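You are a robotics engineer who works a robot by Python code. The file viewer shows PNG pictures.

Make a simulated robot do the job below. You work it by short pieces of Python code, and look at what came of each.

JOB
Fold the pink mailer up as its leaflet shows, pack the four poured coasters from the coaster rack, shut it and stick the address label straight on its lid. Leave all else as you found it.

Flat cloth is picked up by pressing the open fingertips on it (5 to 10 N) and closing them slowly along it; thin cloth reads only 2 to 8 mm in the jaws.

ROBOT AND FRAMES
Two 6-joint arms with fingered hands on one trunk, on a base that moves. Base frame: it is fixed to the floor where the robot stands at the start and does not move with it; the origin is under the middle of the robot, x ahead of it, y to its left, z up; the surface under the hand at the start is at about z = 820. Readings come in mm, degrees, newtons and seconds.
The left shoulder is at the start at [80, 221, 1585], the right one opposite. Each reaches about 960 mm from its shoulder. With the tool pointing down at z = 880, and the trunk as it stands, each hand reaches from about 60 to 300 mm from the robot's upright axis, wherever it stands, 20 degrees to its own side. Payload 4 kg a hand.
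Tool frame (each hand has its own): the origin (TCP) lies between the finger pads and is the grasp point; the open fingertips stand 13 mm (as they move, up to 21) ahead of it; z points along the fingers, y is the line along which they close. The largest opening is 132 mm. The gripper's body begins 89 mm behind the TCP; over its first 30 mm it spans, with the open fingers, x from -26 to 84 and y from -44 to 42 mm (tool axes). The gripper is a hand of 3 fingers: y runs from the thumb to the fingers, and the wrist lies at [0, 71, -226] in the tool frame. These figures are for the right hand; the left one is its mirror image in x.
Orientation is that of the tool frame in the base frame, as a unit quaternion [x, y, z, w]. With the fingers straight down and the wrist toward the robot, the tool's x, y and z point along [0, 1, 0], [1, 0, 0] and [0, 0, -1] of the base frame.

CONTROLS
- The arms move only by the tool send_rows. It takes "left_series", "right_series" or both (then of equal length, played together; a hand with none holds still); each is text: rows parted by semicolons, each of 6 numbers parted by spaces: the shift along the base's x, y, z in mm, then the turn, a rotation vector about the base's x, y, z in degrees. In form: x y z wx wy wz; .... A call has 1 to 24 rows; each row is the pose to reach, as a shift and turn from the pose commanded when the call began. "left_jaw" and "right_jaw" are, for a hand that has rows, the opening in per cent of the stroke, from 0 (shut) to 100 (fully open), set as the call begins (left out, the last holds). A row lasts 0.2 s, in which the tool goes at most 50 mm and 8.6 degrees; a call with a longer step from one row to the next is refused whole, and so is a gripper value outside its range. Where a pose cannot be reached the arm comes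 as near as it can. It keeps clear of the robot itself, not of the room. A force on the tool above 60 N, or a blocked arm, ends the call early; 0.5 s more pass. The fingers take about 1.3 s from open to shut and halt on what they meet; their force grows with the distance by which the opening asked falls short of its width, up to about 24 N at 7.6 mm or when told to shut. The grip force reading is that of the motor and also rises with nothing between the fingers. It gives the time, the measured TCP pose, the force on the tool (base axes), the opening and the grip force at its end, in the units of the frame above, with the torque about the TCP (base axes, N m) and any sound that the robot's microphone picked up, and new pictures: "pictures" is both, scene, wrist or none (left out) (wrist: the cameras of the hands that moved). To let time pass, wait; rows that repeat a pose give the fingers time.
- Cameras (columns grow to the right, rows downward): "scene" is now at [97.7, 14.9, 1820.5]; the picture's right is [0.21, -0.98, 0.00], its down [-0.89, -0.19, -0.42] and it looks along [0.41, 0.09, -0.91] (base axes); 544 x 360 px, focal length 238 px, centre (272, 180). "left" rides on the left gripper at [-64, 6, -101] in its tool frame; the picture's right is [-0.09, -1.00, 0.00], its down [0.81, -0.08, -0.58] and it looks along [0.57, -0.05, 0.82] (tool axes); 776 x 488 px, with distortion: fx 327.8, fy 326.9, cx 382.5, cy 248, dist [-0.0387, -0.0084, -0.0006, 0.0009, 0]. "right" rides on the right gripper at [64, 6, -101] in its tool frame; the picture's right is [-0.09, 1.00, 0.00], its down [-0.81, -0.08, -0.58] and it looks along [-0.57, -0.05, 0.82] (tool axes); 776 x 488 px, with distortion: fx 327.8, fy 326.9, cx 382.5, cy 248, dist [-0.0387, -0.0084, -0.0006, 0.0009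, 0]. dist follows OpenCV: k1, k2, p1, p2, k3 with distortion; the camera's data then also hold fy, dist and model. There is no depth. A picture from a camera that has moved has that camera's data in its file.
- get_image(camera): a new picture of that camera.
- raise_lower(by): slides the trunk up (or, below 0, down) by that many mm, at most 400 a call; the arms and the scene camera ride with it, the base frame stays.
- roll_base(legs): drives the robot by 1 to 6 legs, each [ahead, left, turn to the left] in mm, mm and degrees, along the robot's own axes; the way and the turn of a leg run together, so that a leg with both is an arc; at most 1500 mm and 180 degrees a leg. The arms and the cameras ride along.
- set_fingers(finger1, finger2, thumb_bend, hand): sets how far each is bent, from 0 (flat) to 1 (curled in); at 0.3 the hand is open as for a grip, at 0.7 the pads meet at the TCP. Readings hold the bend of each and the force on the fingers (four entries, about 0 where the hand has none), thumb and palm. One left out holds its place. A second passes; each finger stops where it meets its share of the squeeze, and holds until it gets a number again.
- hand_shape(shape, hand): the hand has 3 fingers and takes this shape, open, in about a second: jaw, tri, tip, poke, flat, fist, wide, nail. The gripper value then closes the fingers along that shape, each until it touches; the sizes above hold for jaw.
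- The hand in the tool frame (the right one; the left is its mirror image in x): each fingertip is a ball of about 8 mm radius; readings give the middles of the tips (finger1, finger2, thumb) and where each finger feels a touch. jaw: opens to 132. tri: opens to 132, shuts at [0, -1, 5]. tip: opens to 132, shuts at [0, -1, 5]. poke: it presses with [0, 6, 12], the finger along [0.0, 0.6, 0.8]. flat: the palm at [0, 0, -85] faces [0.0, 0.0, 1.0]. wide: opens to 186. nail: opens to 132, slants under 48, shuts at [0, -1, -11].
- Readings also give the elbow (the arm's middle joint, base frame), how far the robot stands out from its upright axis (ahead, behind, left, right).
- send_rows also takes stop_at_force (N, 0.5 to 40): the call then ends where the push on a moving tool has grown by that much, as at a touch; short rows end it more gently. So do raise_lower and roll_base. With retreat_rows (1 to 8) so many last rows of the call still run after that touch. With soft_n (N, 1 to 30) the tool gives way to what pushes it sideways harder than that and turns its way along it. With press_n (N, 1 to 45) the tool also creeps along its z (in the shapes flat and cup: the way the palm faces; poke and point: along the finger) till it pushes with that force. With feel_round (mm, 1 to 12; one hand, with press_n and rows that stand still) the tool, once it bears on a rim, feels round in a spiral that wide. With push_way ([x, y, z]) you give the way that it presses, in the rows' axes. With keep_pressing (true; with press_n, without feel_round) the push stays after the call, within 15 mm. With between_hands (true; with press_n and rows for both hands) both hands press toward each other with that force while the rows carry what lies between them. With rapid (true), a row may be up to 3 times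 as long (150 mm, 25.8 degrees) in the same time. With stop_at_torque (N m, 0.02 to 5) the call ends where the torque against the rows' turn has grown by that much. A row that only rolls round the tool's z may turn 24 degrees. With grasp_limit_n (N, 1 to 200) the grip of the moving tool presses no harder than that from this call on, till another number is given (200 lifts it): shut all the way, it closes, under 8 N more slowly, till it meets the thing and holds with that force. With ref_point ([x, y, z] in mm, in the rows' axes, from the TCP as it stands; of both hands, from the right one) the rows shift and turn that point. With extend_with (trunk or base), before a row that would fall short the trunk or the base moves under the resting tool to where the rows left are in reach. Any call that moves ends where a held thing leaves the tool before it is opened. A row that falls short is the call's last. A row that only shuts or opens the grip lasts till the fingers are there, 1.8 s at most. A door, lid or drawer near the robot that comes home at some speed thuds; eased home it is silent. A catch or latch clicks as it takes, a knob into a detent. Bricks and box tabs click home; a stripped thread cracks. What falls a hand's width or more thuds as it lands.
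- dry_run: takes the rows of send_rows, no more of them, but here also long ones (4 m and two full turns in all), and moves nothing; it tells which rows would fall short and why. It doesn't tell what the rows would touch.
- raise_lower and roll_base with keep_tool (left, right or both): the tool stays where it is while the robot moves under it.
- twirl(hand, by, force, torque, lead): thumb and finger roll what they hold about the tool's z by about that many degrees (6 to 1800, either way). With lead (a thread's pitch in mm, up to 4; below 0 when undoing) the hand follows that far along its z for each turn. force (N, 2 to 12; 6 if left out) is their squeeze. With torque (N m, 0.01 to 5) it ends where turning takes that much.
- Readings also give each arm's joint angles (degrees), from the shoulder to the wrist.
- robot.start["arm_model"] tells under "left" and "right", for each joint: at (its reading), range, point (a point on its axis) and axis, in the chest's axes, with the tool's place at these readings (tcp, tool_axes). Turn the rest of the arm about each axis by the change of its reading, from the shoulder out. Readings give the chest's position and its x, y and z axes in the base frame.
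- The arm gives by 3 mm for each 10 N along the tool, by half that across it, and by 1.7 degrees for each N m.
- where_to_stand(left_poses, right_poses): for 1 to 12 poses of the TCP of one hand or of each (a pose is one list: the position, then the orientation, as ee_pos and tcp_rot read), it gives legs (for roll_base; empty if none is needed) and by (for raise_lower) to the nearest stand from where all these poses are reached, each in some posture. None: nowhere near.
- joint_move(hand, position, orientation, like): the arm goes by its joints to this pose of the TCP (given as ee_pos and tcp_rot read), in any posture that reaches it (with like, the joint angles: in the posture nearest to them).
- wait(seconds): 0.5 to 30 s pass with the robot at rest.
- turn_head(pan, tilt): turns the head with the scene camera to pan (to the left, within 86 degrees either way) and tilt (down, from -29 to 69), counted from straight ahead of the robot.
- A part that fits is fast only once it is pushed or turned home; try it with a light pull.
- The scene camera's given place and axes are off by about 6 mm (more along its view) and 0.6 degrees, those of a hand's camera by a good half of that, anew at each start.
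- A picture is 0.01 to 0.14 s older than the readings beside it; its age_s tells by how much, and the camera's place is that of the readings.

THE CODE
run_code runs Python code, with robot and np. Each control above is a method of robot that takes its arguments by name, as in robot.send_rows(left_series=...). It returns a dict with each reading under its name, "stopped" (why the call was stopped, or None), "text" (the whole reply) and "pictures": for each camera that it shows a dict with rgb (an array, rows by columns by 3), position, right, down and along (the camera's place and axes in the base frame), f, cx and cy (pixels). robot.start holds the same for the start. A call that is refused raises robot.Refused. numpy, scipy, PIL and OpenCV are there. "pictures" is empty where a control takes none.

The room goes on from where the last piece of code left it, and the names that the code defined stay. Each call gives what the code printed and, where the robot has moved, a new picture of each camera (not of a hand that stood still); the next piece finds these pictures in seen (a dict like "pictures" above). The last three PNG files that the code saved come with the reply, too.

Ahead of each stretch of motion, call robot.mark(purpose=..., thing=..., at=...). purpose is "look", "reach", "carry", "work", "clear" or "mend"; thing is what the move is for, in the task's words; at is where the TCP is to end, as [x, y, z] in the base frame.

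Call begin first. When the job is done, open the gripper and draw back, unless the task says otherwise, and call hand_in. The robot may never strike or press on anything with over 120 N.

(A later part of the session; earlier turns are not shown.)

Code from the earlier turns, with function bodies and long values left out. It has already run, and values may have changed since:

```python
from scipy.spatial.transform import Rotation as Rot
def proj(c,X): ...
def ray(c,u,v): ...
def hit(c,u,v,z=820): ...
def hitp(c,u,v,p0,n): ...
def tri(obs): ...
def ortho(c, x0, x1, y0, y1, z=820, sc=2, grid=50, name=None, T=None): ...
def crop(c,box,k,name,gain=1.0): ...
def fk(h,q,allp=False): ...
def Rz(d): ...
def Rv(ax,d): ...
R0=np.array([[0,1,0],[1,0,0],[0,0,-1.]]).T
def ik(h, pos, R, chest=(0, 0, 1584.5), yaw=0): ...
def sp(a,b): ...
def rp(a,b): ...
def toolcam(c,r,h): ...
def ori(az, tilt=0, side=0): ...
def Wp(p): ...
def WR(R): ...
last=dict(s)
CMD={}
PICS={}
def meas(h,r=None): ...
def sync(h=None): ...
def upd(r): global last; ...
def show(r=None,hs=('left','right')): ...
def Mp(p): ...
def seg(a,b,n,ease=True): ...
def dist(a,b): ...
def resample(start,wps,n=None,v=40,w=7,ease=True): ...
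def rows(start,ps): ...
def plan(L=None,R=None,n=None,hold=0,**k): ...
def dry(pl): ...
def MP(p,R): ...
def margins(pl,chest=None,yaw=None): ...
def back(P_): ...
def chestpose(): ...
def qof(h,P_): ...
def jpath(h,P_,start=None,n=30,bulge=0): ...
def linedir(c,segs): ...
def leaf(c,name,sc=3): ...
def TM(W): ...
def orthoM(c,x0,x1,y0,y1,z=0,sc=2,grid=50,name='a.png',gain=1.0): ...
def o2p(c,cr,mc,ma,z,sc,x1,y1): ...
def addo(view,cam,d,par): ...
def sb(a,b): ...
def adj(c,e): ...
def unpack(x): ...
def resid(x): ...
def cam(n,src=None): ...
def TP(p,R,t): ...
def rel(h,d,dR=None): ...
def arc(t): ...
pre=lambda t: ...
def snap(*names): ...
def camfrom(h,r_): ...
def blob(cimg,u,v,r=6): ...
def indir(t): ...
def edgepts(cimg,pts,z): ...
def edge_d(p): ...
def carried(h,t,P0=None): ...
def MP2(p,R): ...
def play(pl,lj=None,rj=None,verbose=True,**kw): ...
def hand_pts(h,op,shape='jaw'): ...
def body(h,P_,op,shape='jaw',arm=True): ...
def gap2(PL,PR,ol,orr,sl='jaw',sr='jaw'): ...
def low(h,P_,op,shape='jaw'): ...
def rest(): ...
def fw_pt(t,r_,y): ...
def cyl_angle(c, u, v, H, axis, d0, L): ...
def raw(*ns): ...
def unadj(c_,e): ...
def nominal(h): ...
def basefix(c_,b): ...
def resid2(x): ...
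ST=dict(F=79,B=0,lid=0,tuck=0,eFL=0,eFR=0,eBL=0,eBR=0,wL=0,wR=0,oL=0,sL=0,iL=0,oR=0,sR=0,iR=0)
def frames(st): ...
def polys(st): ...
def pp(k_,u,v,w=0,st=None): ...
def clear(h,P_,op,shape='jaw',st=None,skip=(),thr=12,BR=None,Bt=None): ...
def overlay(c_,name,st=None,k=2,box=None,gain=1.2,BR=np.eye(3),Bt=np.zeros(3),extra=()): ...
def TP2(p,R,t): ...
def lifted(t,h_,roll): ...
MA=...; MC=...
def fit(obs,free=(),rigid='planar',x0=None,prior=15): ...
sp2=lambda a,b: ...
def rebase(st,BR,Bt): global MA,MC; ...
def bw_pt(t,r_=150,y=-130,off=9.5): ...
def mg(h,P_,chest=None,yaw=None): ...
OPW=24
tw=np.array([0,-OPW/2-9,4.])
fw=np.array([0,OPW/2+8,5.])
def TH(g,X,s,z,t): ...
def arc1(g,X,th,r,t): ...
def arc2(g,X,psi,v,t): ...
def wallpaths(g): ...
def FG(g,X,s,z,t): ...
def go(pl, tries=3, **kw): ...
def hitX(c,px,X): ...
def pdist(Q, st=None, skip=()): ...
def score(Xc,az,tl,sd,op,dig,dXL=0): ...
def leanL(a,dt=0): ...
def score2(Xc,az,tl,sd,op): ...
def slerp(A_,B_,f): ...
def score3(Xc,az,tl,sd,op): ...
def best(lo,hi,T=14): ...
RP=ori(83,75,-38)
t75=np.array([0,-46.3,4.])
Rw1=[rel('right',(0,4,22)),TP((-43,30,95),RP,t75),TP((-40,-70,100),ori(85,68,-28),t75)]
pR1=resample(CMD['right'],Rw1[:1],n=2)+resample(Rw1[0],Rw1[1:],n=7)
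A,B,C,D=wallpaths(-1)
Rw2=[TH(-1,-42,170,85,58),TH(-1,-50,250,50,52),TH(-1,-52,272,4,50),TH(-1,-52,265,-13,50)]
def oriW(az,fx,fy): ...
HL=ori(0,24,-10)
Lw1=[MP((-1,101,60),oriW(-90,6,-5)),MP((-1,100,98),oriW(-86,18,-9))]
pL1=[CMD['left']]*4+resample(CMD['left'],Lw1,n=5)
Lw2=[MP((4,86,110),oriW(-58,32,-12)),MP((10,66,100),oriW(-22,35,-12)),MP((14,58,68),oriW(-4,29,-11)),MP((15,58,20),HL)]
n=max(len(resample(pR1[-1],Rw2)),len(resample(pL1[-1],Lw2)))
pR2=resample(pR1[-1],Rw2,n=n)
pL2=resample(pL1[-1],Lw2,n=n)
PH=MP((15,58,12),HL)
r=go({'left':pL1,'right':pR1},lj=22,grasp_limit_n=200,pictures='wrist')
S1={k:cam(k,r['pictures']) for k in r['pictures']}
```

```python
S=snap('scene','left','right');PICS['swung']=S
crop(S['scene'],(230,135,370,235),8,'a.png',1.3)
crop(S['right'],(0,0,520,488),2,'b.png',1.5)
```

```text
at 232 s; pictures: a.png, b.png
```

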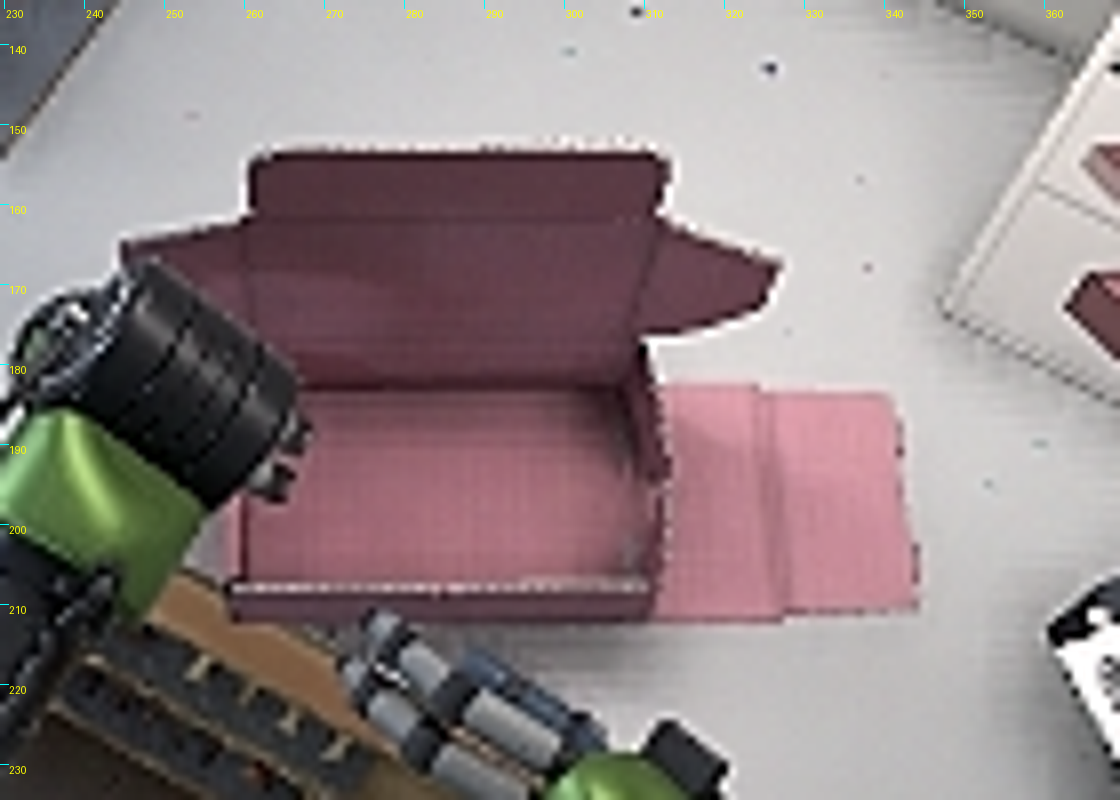

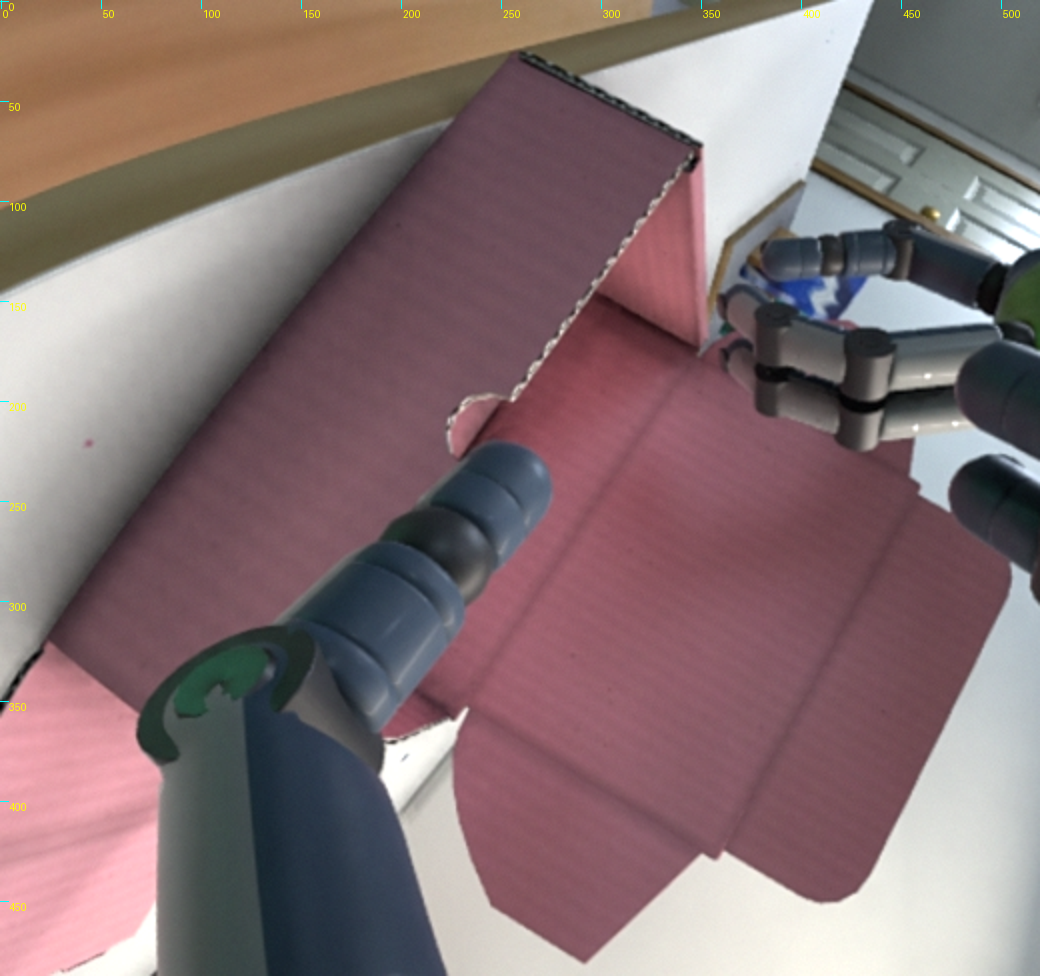

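```python
cs,cl,cr=S['scene'],S['left'],S['right']
MCold,MAold=MC.copy(),MA
obs=[(cs,'iR',(-61,65.5,1),(344.2,210)),(cs,'iR',(61,65.5,1),(340.7,183.9)),(cs,'oR',(68.5,68,1),(324.3,182.4)),(cs,'oR',(-68.5,68,1),(327.3,212)),(cs,'wR',(102,58),(327,167.3)),(cs,'wL',(102,58),(244.5,164.5)),
 (cr,'oL',(-68.5,0,-1),(258,25)),(cr,'oL',(-68.5,68,-1),(351,73)),(cr,'F',(-105,0,-1),(24,319)),(cr,'lid',(-99,131),(359,429)),(cr,'lid',(99,131),(460,243)),(cr,'wR',(102,58),(291,481)),(cr,'lid',(-99,0),(233,354)),(cr,'F',(105,67.5),(345,77)),
 (cl,'F',(-105,67.5),(25,165)),(cl,'F',(105,67.5),(296,9)),(cl,'oL',(68.5,68,-1),(436,276)),(cl,'oL',(68.5,0,-1),(445,197)),(cl,'floor',(-102,-49,1),(126,129)),(cl,'floor',(-102,-21,1),(154,159))]
st_,BR,Bt=fit(obs,free=('F','B','lid','wR','wL'),x0=[50,25,28]);rebase(st_,BR,Bt)
overlay(cs,'a.png',k=6,box=(220,130,370,240));overlay(cl,'b.png',k=2);overlay(cr,'c.png',k=2)
show(last)
```

```text
fit [57.2  1.4 30.4] {'F': 87.7, 'B': 94.6, 'lid': -9.4, 'wR': 16.2, 'wL': 2.4} res [1.1 1.1 0.4 0.6 1.4 0.1 3.4 2.2 1.9 0.9 1.2 3.6 0.4 2.7 0.2 4.9 1.5 0.7 1.  0.6]
[499.2 222.1 822.3] 18.405561682644752
t 232.2 stopped: None
  left W [464.6 329.9 921.9] M [  1.2 113.2  99.6] err [0. 0. 0.] 0.0deg F [-0.5  0.3 -0.3] open 40.3 grip 0.1 [0.1, 0.1, 0.1, 0.0, 0.1, 0.0]
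     tipsM [array([-21.3,  92.8,  95.3]), array([ -1.1,  82.7, 103.1]), array([ 16.4, 137.9,  89.8])] q [-17. -15.   0. 105. -32. -77. -78.]
  right W [373.4 192.7 962. ] M [-128.7   11.8  139.7] err [0. 0. 0.] 0.0deg F [1.4 0.3 0.4] open 75.2 grip 0.1 [0.0, 0.0, 0.0, 0.0, 0.0, 0.0]
     tipsM [array([-140.1,   46.1,  170.1]), array([-122.7,   33.9,  180.6]), array([-119.2,  -11.8,  100.1])] q [-44. -33.   0. 108. -19. -39. -19.]
   ["left joints allow a turn about the tool's z of: [70.0, -80.0]", "right joints allow a turn about the tool's z of: [220.0, -110.0]"]
at 232 s; pictures: a.png, b.png, c.png
```

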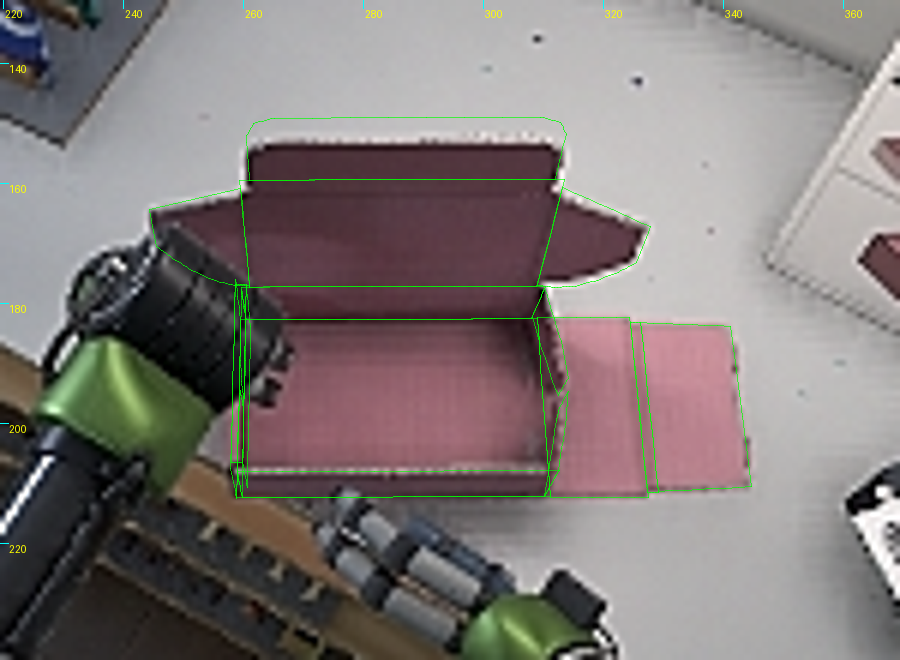

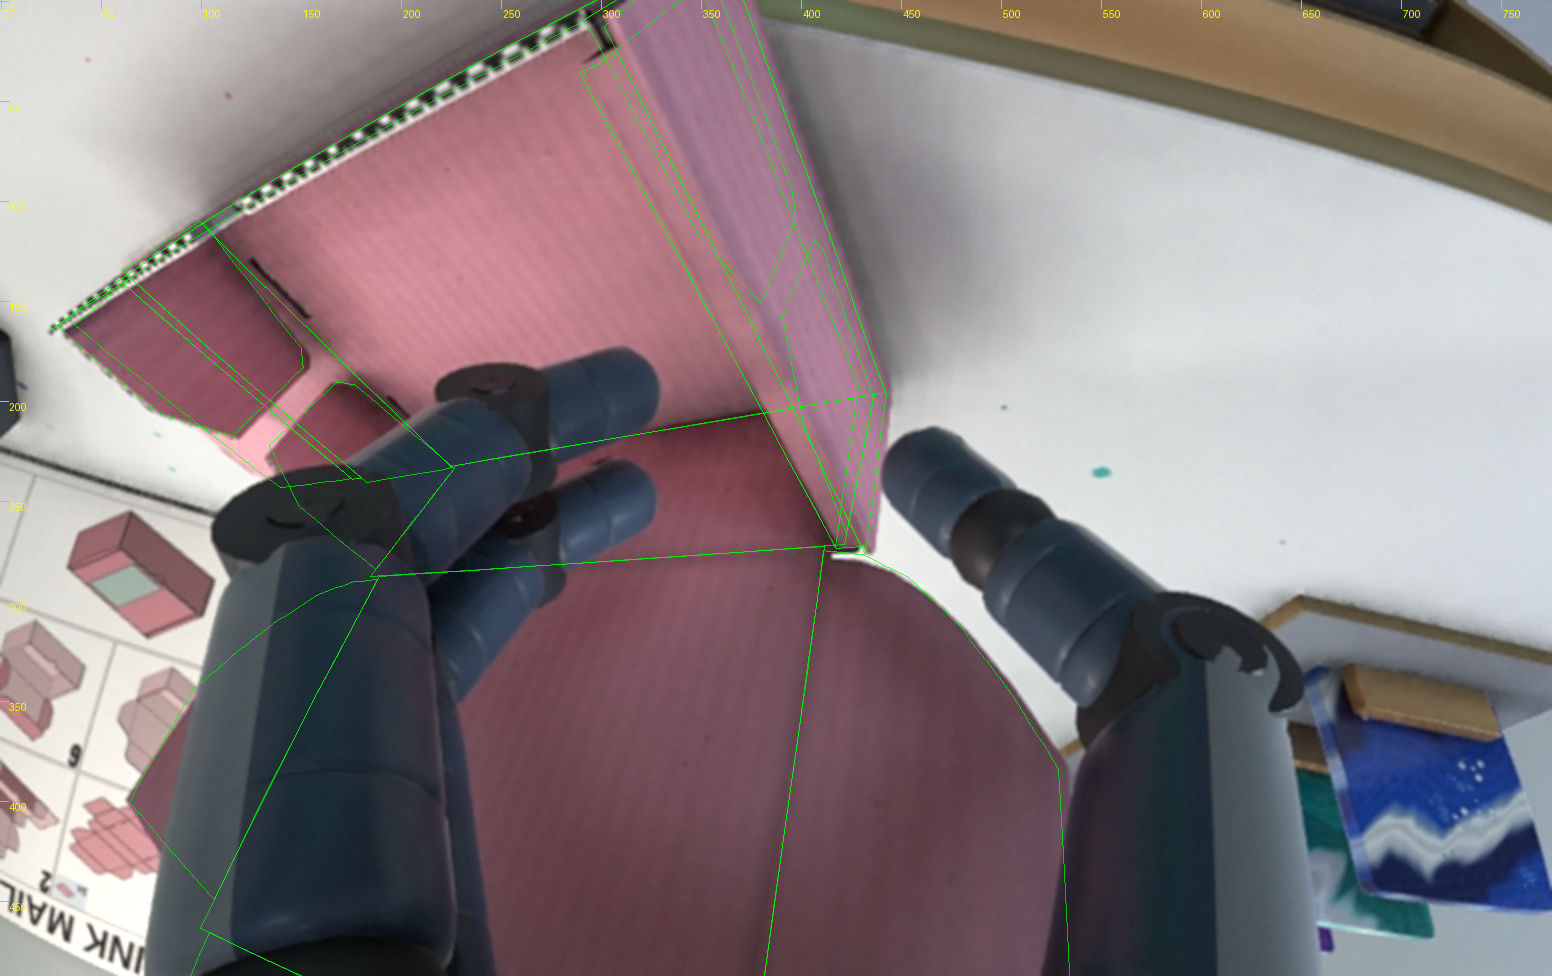

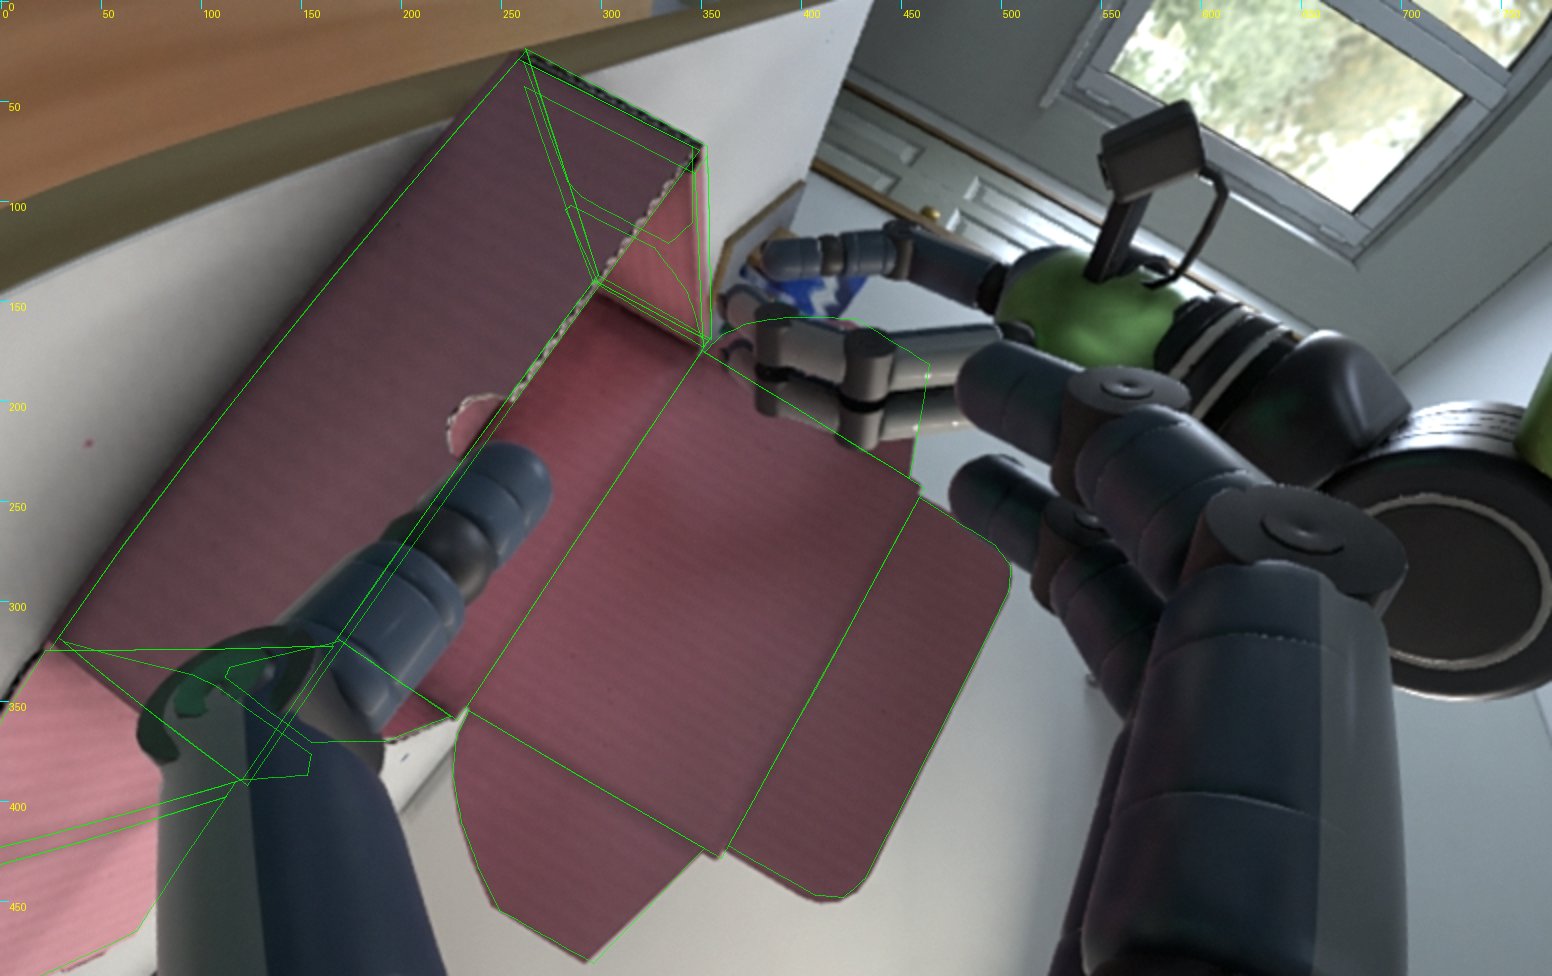

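```python
ST.update(B=91,lid=-2,F=88)
MCs,MAs=MC.copy(),MA
EA=-11.3
def boxat(d0,y,dl):
    # centre at distance d0 from the bench edge, at base y
    x=353.06+0.1997*y+d0/np.cos(np.radians(EA));return np.array([x,y,822.3]),EA+dl
SD=[0]
def TH(g,X,s,z,t,sd=None): return TP((X,g*s,z),ori(-90*g,t,g*(SD[0] if sd is None else sd)),tw)
def FG(g,X,s,z,t,sd=None): return TP((X,g*s,z),ori(-90*g,t,g*(SD[0] if sd is None else sd)),fw)
for dl,d0 in ((-4,57),(-8,74),(-12,91)):
  for y in (230,190,150):
    MC,MA=boxat(d0,y,dl);o=[]
    for sd in (0,10):
        SD[0]=sd
        o.append([mg('right',a) for a in (TH(-1,-55,262,-14,50),arc1(-1,0,85,118,50),arc2(-1,0,13,18,16),FG(-1,0,56,90,3),FG(-1,0,54,68,17),FG(-1,0,54,46,11),FG(-1,0,79,26,8))])
    print(dl,d0,y,'corner',round(float(edge_d(Wp((-61,-250,0)))),1),'L',mg('left',MP((15,58,12),HL)),mg('left',MP((-5,105,54),ori(-90,5,12))),o,'wrist',Wp((-55,-430,0)).round()[:2])
SD[0]=0;MC,MA=MCs.copy(),MAs
print(mg('left',MP((-5,105,54),ori(-90,5,12))))
```

```text
-4 57 230 corner -21.3 L 20 42 [[38, 29, 3, -6, 8, 7, 8], [33, 32, 7, -3, 12, 10, 10]] wrist [ 291. -170.]
-4 57 190 corner -21.3 L 21 37 [[39, 28, 4, -5, 9, 7, 9], [34, 31, 8, -2, 13, 11, 12]] wrist [ 283. -210.]
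-4 57 150 corner -21.3 L 22 33 [[41, 27, 6, -4, 11, 9, 10], [37, 29, 11, -1, 16, 13, 14]] wrist [ 275. -250.]
-8 74 230 corner -21.2 L 20 45 [[37, 29, 3, -6, 8, 6, 7], [32, 33, 6, -4, 11, 9, 10]] wrist [ 280. -158.]
-8 74 190 corner -21.2 L 21 41 [[37, 29, 3, -6, 8, 7, 8], [33, 31, 7, -3, 12, 10, 11]] wrist [ 272. -198.]
-8 74 150 corner -21.2 L 22 37 [[39, 28, 5, -5, 10, 8, 9], [35, 30, 9, -2, 14, 11, 13]] wrist [ 264. -238.]
-12 91 230 corner -20.7 L 21 48 [[35, 30, 2, -6, 7, 6, 7], [31, 33, 5, -5, 10, 8, 9]] wrist [ 271. -143.]
-12 91 190 corner -20.7 L 21 44 [[36, 30, 3, -6, 8, 6, 7], [31, 31, 6, -4, 11, 9, 10]] wrist [ 263. -183.]
-12 91 150 corner -20.7 L 22 40 [[38, 29, 4, -6, 9, 7, 8], [33, 30, 8, -3, 13, 10, 11]] wrist [ 255. -223.]
18
at 232 s; pictures: none, as the robot has not moved
```

```python
RPn=ori(-90,5,12)
way=[MP((-3,107,90),ori(-98,6,13)),MP((-5,105,72),RPn),MP((-5,105,54),RPn)]
pl=plan(L=way);margins(pl)
for a in pl['left']: print(Mp(a[0]).round(),clear('left',a,41,thr=10),gap2(a,CMD['right'],41,75)[0])
robot.mark(purpose='mend',thing='pink mailer: swing it back so the right flap overhangs',at=list(way[-1][0]))
r=play(pl)
r=play({'left':[CMD['left']]*3},lj=0,grasp_limit_n=10);print(r.get('left_touch'))
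```

```text
left [33, 26, 20, 16, 18]
[  0. 112.  97.] {} 82
[ -1. 109.  94.] {} 80
[ -3. 107.  90.] {} 65
[ -5. 105.  75.] {} 53
[ -5. 105.  54.] {} 55
t 234.3 stopped: None
  left W [458.7 320.  877. ] M [ -7.5 105.7  54.7] err [-2.6 -0.1  0.7] 0.3deg F [ 0.8  0.4 -0.1] open 40.0 grip 0.0 [0.1, 0.0, 0.0, 0.1, 0.1, 0.0]
     tipsM [array([-19.1,  77.8,  49.2]), array([ 4.2, 77.2, 54.9]), array([ -5.6, 135.3,  47.1])] q [-24.  -6.   0.  90. -34. -96. -50.]
   ["left joints allow a turn about the tool's z of: [100.0, -230.0]"]
t 236.5 stopped: None
  left W [458.5 319.9 876.9] M [ -7.8 105.7  54.6] err [-2.8 -0.2  0.6] 0.4deg F [-0.   0.9  0.7] open 5.5 grip 10.4 [5.4, 4.8, 0.0, 0.0, 10.2, 0.0]
     tipsM [array([-18.9,  92.4,  48.2]), array([ 4.4, 93. , 53.4]), array([ -6.7, 114.4,  49.4])] q [-24.  -6.   0.  90. -34. -96. -50.]
   ["left joints allow a turn about the tool's z of: [100.0, -230.0]"]
[[-12.1, 6.6, 5.5], [10.2, 6.5, 4.1], [0.5, -2.2, 4.2]]
at 237 s; pictures: scene, left
```

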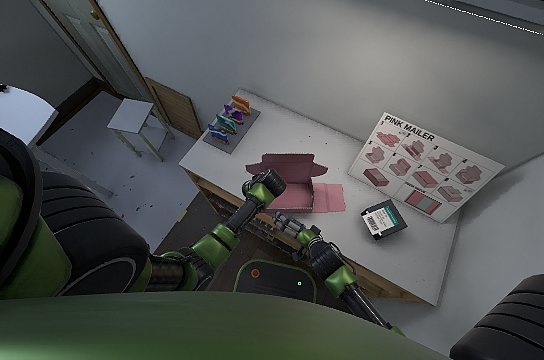

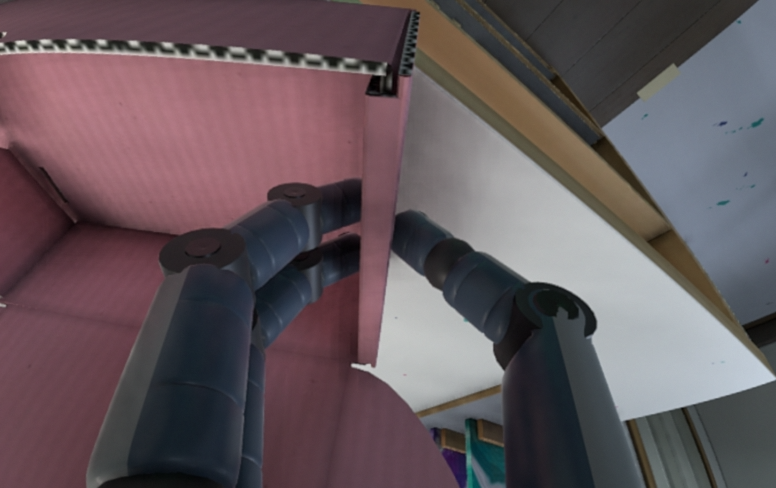

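```python
MCt,MAt=boxat(73,200,-8)
def boxpath(h,C0,A0,C1,A1,n,lift=0,piv=None):
    p,R=CMD[h];q=Rz(-A0)@(p-C0);pe=C1+Rz(A1)@q;out=[];bx=[]
    for t in np.arange(1,n+1)/n:
        t=0.55*t+0.45*(1-np.cos(np.pi*t))/2;a=A0+(A1-A0)*t;pp_=p+(pe-p)*t
        out.append((pp_+[0,0,lift*min(1,np.sin(np.pi*t)*2)],Rz(a-A0)@R));bx.append((pp_-Rz(a)@q,a))
    return out,bx
MC,MA=MCt.copy(),MAt
Rw2=[TH(-1,-75,150,100,60),TH(-1,-62,262,45,50)]
pR=resample(CMD['right'],Rw2);n=max(len(pR),12);pR=resample(CMD['right'],Rw2,n=n)
pL,bx=boxpath('left',MCs,MAs,MCt,MAt,n)
margins({'left':pL,'right':pR})
for a,b,(c_,an) in zip(pL,pR,bx):
    MC,MA=c_,an;print(Mp(b[0]).round(),clear('right',b,60,thr=20),gap2(a,b,10,60)[0],round(float(edge_d(c_))))
MC,MA=MCt.copy(),MAt
robot.mark(purpose='mend',thing='pink mailer: swing it back so the right flap overhangs',at=list(pL[-1][0]))
r=go({'left':pL,'right':pR},rj=13,pictures='both')
S=snap('scene','left','right')
overlay(S['scene'],'a.png',k=6,box=(220,130,370,260));overlay(S['left'],'b.png',k=2);overlay(S['right'],'c.png',k=2)
```

```text
left [19, 21, 23, 25, 27, 30, 32, 35, 37, 39, 41, 42]
right [32, 31, 30, 29, 29, 30, 30, 30, 30, 31, 31, 32]
[-132.    1.  138.] {} 67 99
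[-135.  -14.  136.] {} 80 97
[-137.  -33.  133.] {} 92 95
[-137.  -54.  130.] {} 105 93
[-135.  -78.  126.] {} 121 91
[-130. -103.  123.] {} 138 88
[-123. -130.  116.] {} 160 85
[-113. -162.  103.] {} 188 82
[-100. -191.   91.] {} 215 79
[ -87. -216.   80.] {} 239 77
[ -74. -236.   71.] {} 259 75
[ -62. -252.   64.] {} 275 73
t 239.0 stopped: None
  left W [487.8 306.8 874.2] M [-16.1 107.5  51.9] err [-9.6  6.  -2.1] 7.9deg F [0.8 0.9 0. ] open 5.2 grip 9.9 [5.8, 4.4, 0.1, 0.1, 10.8, 0.0]
     tipsM [array([-25.3,  92.9,  45.4]), array([-2.2, 96.7, 50.7]), array([-16.6, 116.9,  46.7])] q [-23.  -6.   0.  90. -37. -78. -75.]
  right W [338.1  40.1 911. ] M [ -69.2 -193.7   88.7] err [12.3 57.  25. ] 5.1deg F [ 0.9 -0.3 -0.3] open 23.2 grip 0.0 [0.1, 0.1, 0.0, 0.0, 0.0, 0.1]
     tipsM [array([ -82.1, -178.5,  102.1]), array([ -57. , -178.2,  102.4]), array([ -68.9, -202.2,   69.3])] q [ 15. -36.   0. 110.  16. -72. -84.]
   ["right hand out of reach, approached as far as the arm can: row 9 (row 9: the arm would meet the robot's body; short by 5.0 mm and 0.0 degrees)", "left joints allow a turn about the tool's z of: [70.0, -270.0]", "right joints allow a turn about the tool's z of: [0.0, -20.0]"]
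at 239 s; pictures: scene, right, left, a.png, b.png, c.png
```

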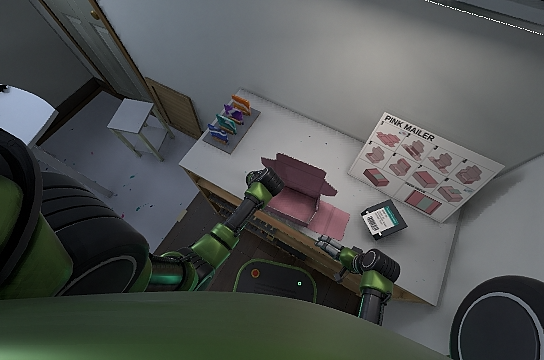

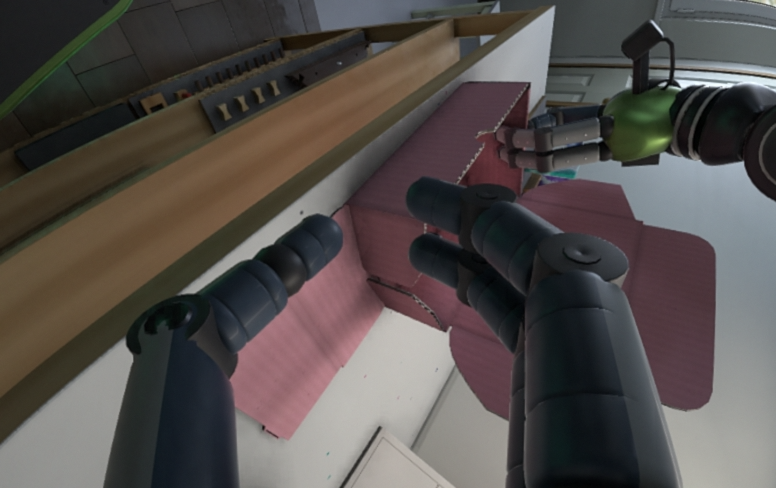

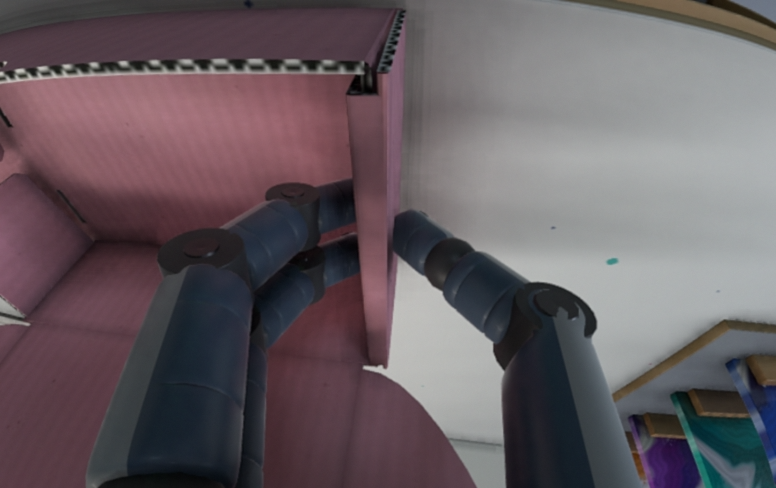

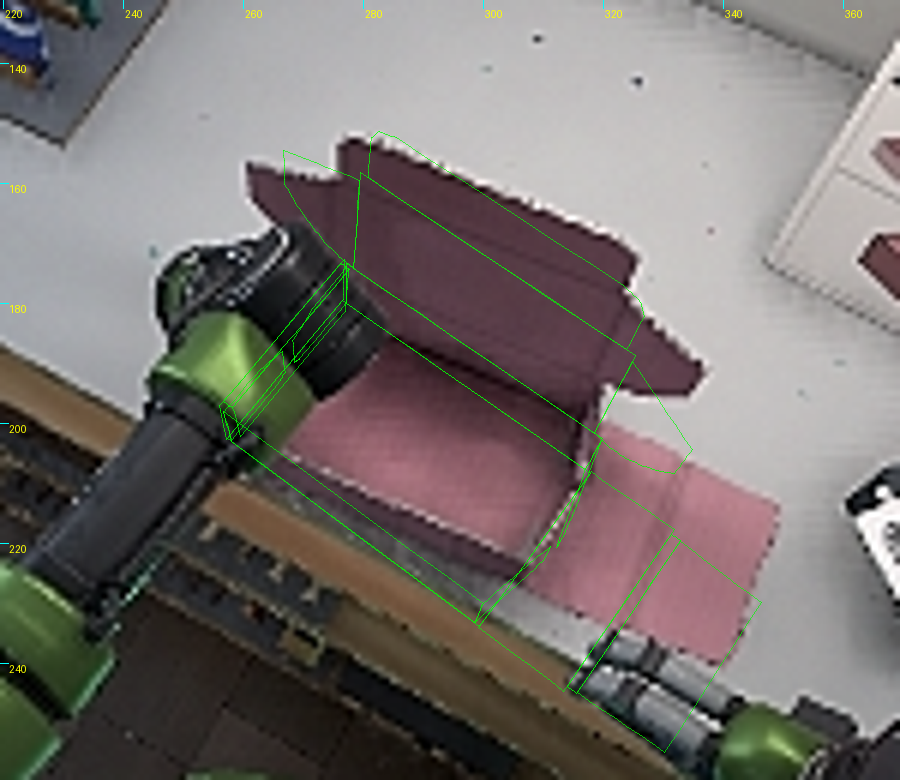

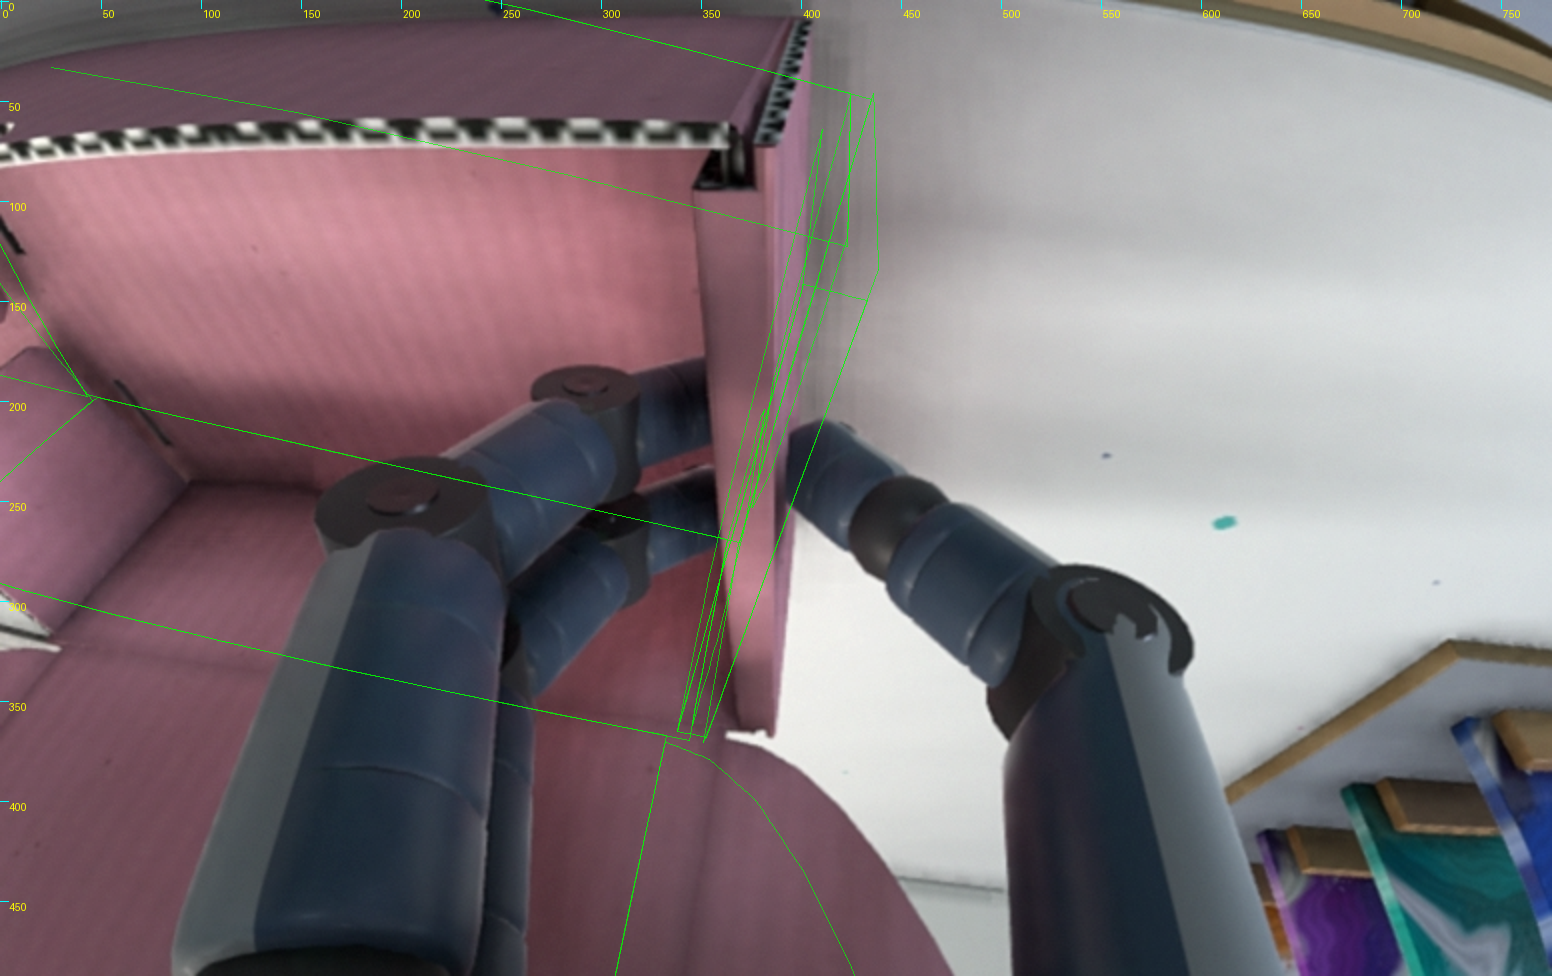

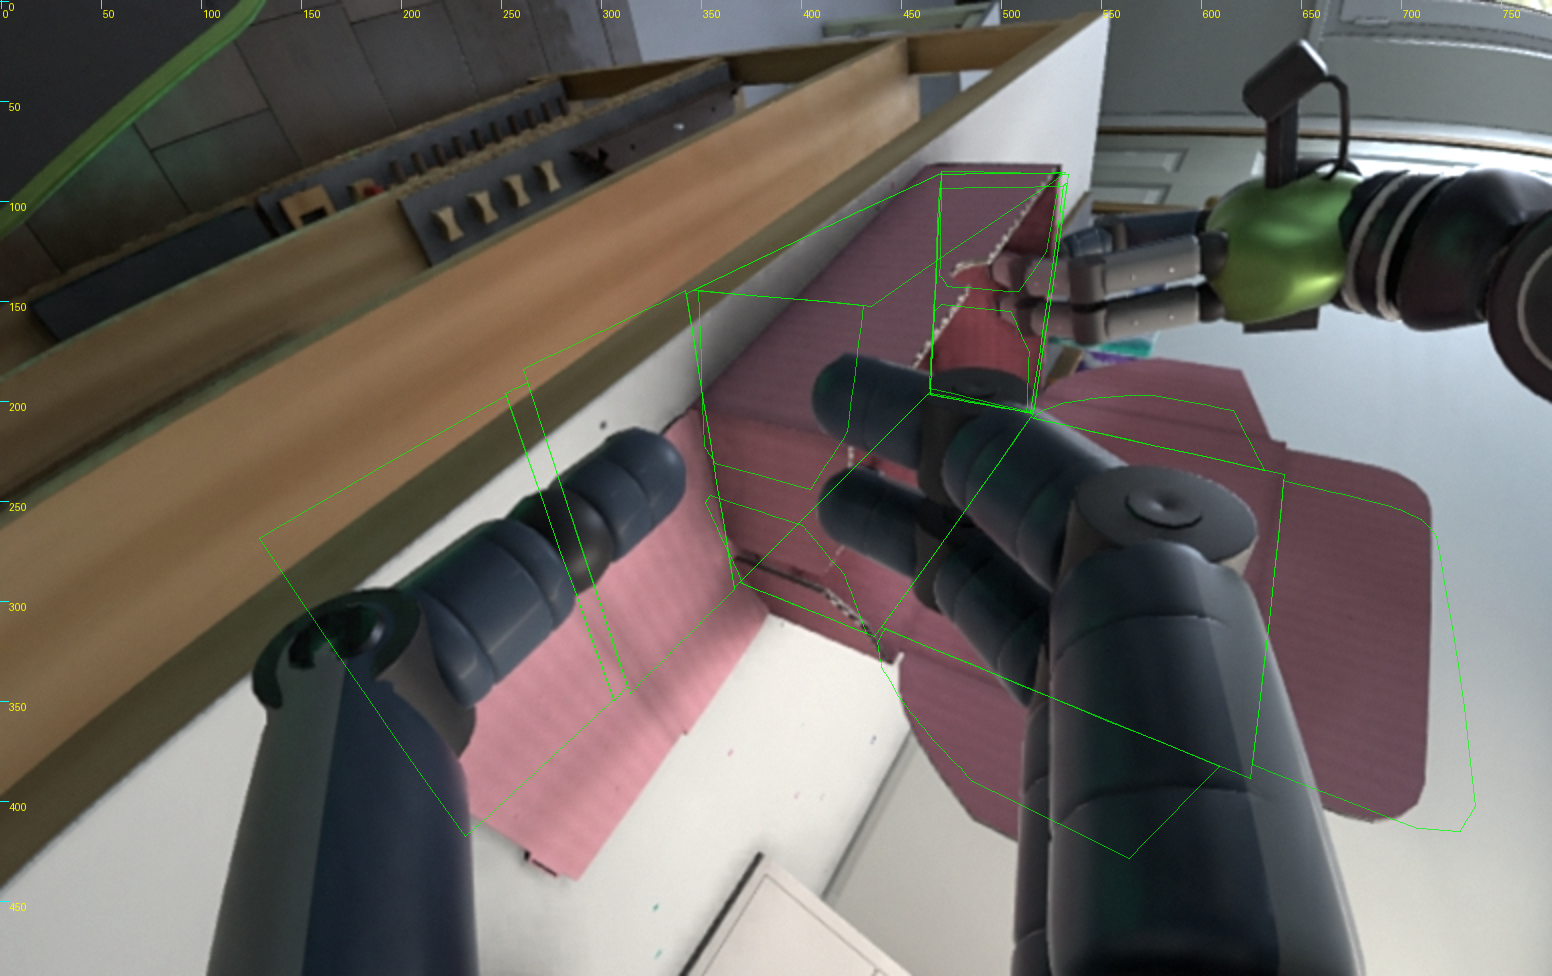

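```python
sync()
def dr(h,P_):
    r=robot.dry_run(**{h+'_series':rows(CMD[h],[P_])});return r['text'][:150].replace('\n',' ')
for y in (200,240,280):
    MC,MA=boxat(73,y,-8)
    for az,t,sd in ((90,50,0),(97,50,0),(97,40,0),(97,50,12),(97,35,10)):
        P_=TP((-55,-265,-13),ori(az,t,sd),tw);print(y,az,t,sd,qof('right',P_).round(),dr('right',P_))
MC,MA=MCt.copy(),MAt
```

```text
200 90 50 0 [  32.  -29.    0.   93.   11.  -66. -101.] right hand would fall short: row 1 (row 1: the arm would meet the robot's body; short by 102.0 mm and 5.0 degrees; no clear posture reaches the last p
200 97 50 0 [  31.  -27.    0.   92.   10.  -68. -107.] right hand would fall short: row 1 (row 1: the arm would meet the robot's body; short by 102.0 mm and 9.0 degrees; no clear posture reaches the last p
200 97 40 0 [ 17. -29.   0.  96.  -0. -68. -88.] right hand would fall short: row 1 (row 1: the arm would meet the robot's body; short by 96.0 mm and 15.0 degrees; no clear posture reaches the last p
200 97 50 12 [  28.  -20.    0.   87.    8.  -80. -101.] right hand would fall short: row 1 (row 1: the arm would meet the robot's body; short by 103.0 mm and 15.0 degrees; another posture of the arm reaches
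200 97 35 10 [ 11. -23.   0.  93.  -4. -81. -82.] every row is in reach right fingertips at the last pose, as now bent (base frame): [[328.0, 2.0, 835.0], [351.0, -3.0, 831.0], [329.0, -34.0, 811.0]]
240 90 50 0 [ 16. -29.   0.  93.  11. -63. -85.] right hand would fall short: row 1 (row 1: the arm would meet the robot's body; short by 23.0 mm and 1.0 degrees; no clear posture reaches the last po
240 97 50 0 [ 16. -27.   0.  92.  11. -65. -92.] right hand would fall short: row 1 (row 1: the arm would meet the robot's body; short by 37.0 mm and 4.0 degrees; no clear posture reaches the last po
240 97 40 0 [  2. -28.   0.  96.  -0. -68. -74.] every row is in reach right fingertips at the last pose, as now bent (base frame): [[332.0, 40.0, 836.0], [355.0, 35.0, 837.0], [337.0, 6.0, 811.0]]
240 97 50 12 [ 17. -21.   0.  88.  10. -79. -90.] right hand would fall short: row 1 (row 1: the arm would meet the robot's body; short by 58.0 mm and 10.0 degrees; another posture of the arm reaches 
240 97 35 10 [  0. -22.   0.  93.  -2. -82. -72.] every row is in reach right fingertips at the last pose, as now bent (base frame): [[336.0, 42.0, 835.0], [359.0, 37.0, 831.0], [337.0, 6.0, 811.0]]
280 90 50 0 [  0. -28.   0.  93.  10. -61. -69.] every row is in reach right fingertips at the last pose, as now bent (base frame): [[342.0, 76.0, 842.0], [365.0, 68.0, 842.0], [345.0, 46.0, 811.0]]
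280 97 50 0 [  2. -27.   0.  92.  11. -63. -78.] every row is in reach right fingertips at the last pose, as now bent (base frame): [[339.0, 76.0, 842.0], [362.0, 70.0, 842.0], [345.0, 46.0, 811.0]]
280 97 40 0 [-10. -26.   0.  95.  -0. -69. -61.] every row is in reach right fingertips at the last pose, as now bent (base frame): [[340.0, 80.0, 836.0], [363.0, 75.0, 837.0], [345.0, 46.0, 811.0]]
280 97 50 12 [  5. -20.   0.  87.  13. -77. -80.] every row is in reach right fingertips at the last pose, as now bent (base frame): [[345.0, 74.0, 843.0], [368.0, 69.0, 838.0], [345.0, 46.0, 811.0]]
280 97 35 10 [-10. -19.   0.  91.   0. -83. -62.] every row is in reach right fingertips at the last pose, as now bent (base frame): [[344.0, 82.0, 835.0], [367.0, 77.0, 831.0], [345.0, 46.0, 811.0]]
at 239 s; pictures: scene
```

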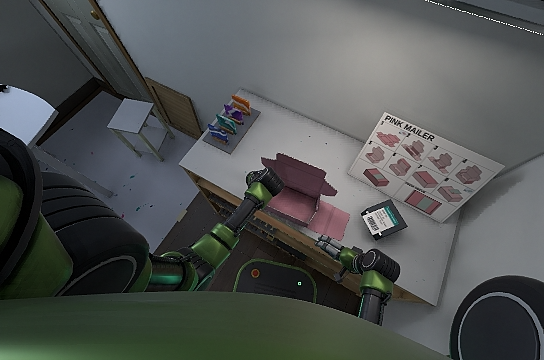

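```python
MC,MA=bx[8][0].copy(),bx[8][1]
cs,cl,cr=S['scene'],S['left'],S['right']
obs=[(cs,'iR',(61,65.5,1),(349.2,214.5)),(cs,'oR',(68.5,68,1),(333.7,205.8)),(cs,'iR',(-61,65.5,1),(340,240.3)),
 (cr,'iR',(61,65.5,1),(288,439)),(cr,'oR',(68.5,68,1),(343,367)),(cr,'oR',(68.5,0,1),(383,306)),(cr,'oL',(-68.5,68,-1),(530,82)),(cr,'oL',(-68.5,0,-1),(464,81)),(cr,'F',(-105,0,-1),(347,204)),
 (cl,'oL',(-68.5,0,-1),(405,10)),(cl,'oL',(-68.5,68,-1),(387,72)),(cl,'oL',(68.5,68,-1),(387,368)),(cl,'floor',(-102,21,1),(57,190)),(cl,'floor',(-102,49,1),(85,222))]
st_,BR,Bt=fit(obs,free=());rebase(st_,BR,Bt)
overlay(cs,'a.png',k=6,box=(220,130,370,260));overlay(cr,'c.png',k=2)
print(bx[8][1]);show(last,('left',))
```

```text
fit [ 7.7 -1.1  5.1] {} res [1.2 0.9 1.2 0.5 1.2 1.4 1.8 1.7 3.1 1.6 2.3 0.3 0.1 0.8]
[481.1 198.2 822.3] -6.579021871770123
-11.630652019746577
t 239.0 stopped: None
  left W [487.8 306.8 874.2] M [ -5.8 108.7  51.9] err [0. 0. 0.] 0.0deg F [1.  0.7 0. ] open 5.2 grip 9.9 [5.8, 4.4, 0.1, 0.1, 10.8, 0.0]
     tipsM [array([-17.9,  96.4,  45.4]), array([ 5.3, 95. , 50.7]), array([ -4.2, 117.9,  46.7])] q [-23.  -6.   0.  90. -37. -78. -75.]
   ["right hand out of reach, approached as far as the arm can: row 9 (row 9: the arm would meet the robot's body; short by 5.0 mm and 0.0 degrees)", "left joints allow a turn about the tool's z of: [70.0, -270.0]", "right joints allow a turn about the tool's z of: [0.0, -20.0]"]
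at 239 s; pictures: a.png, c.png
```

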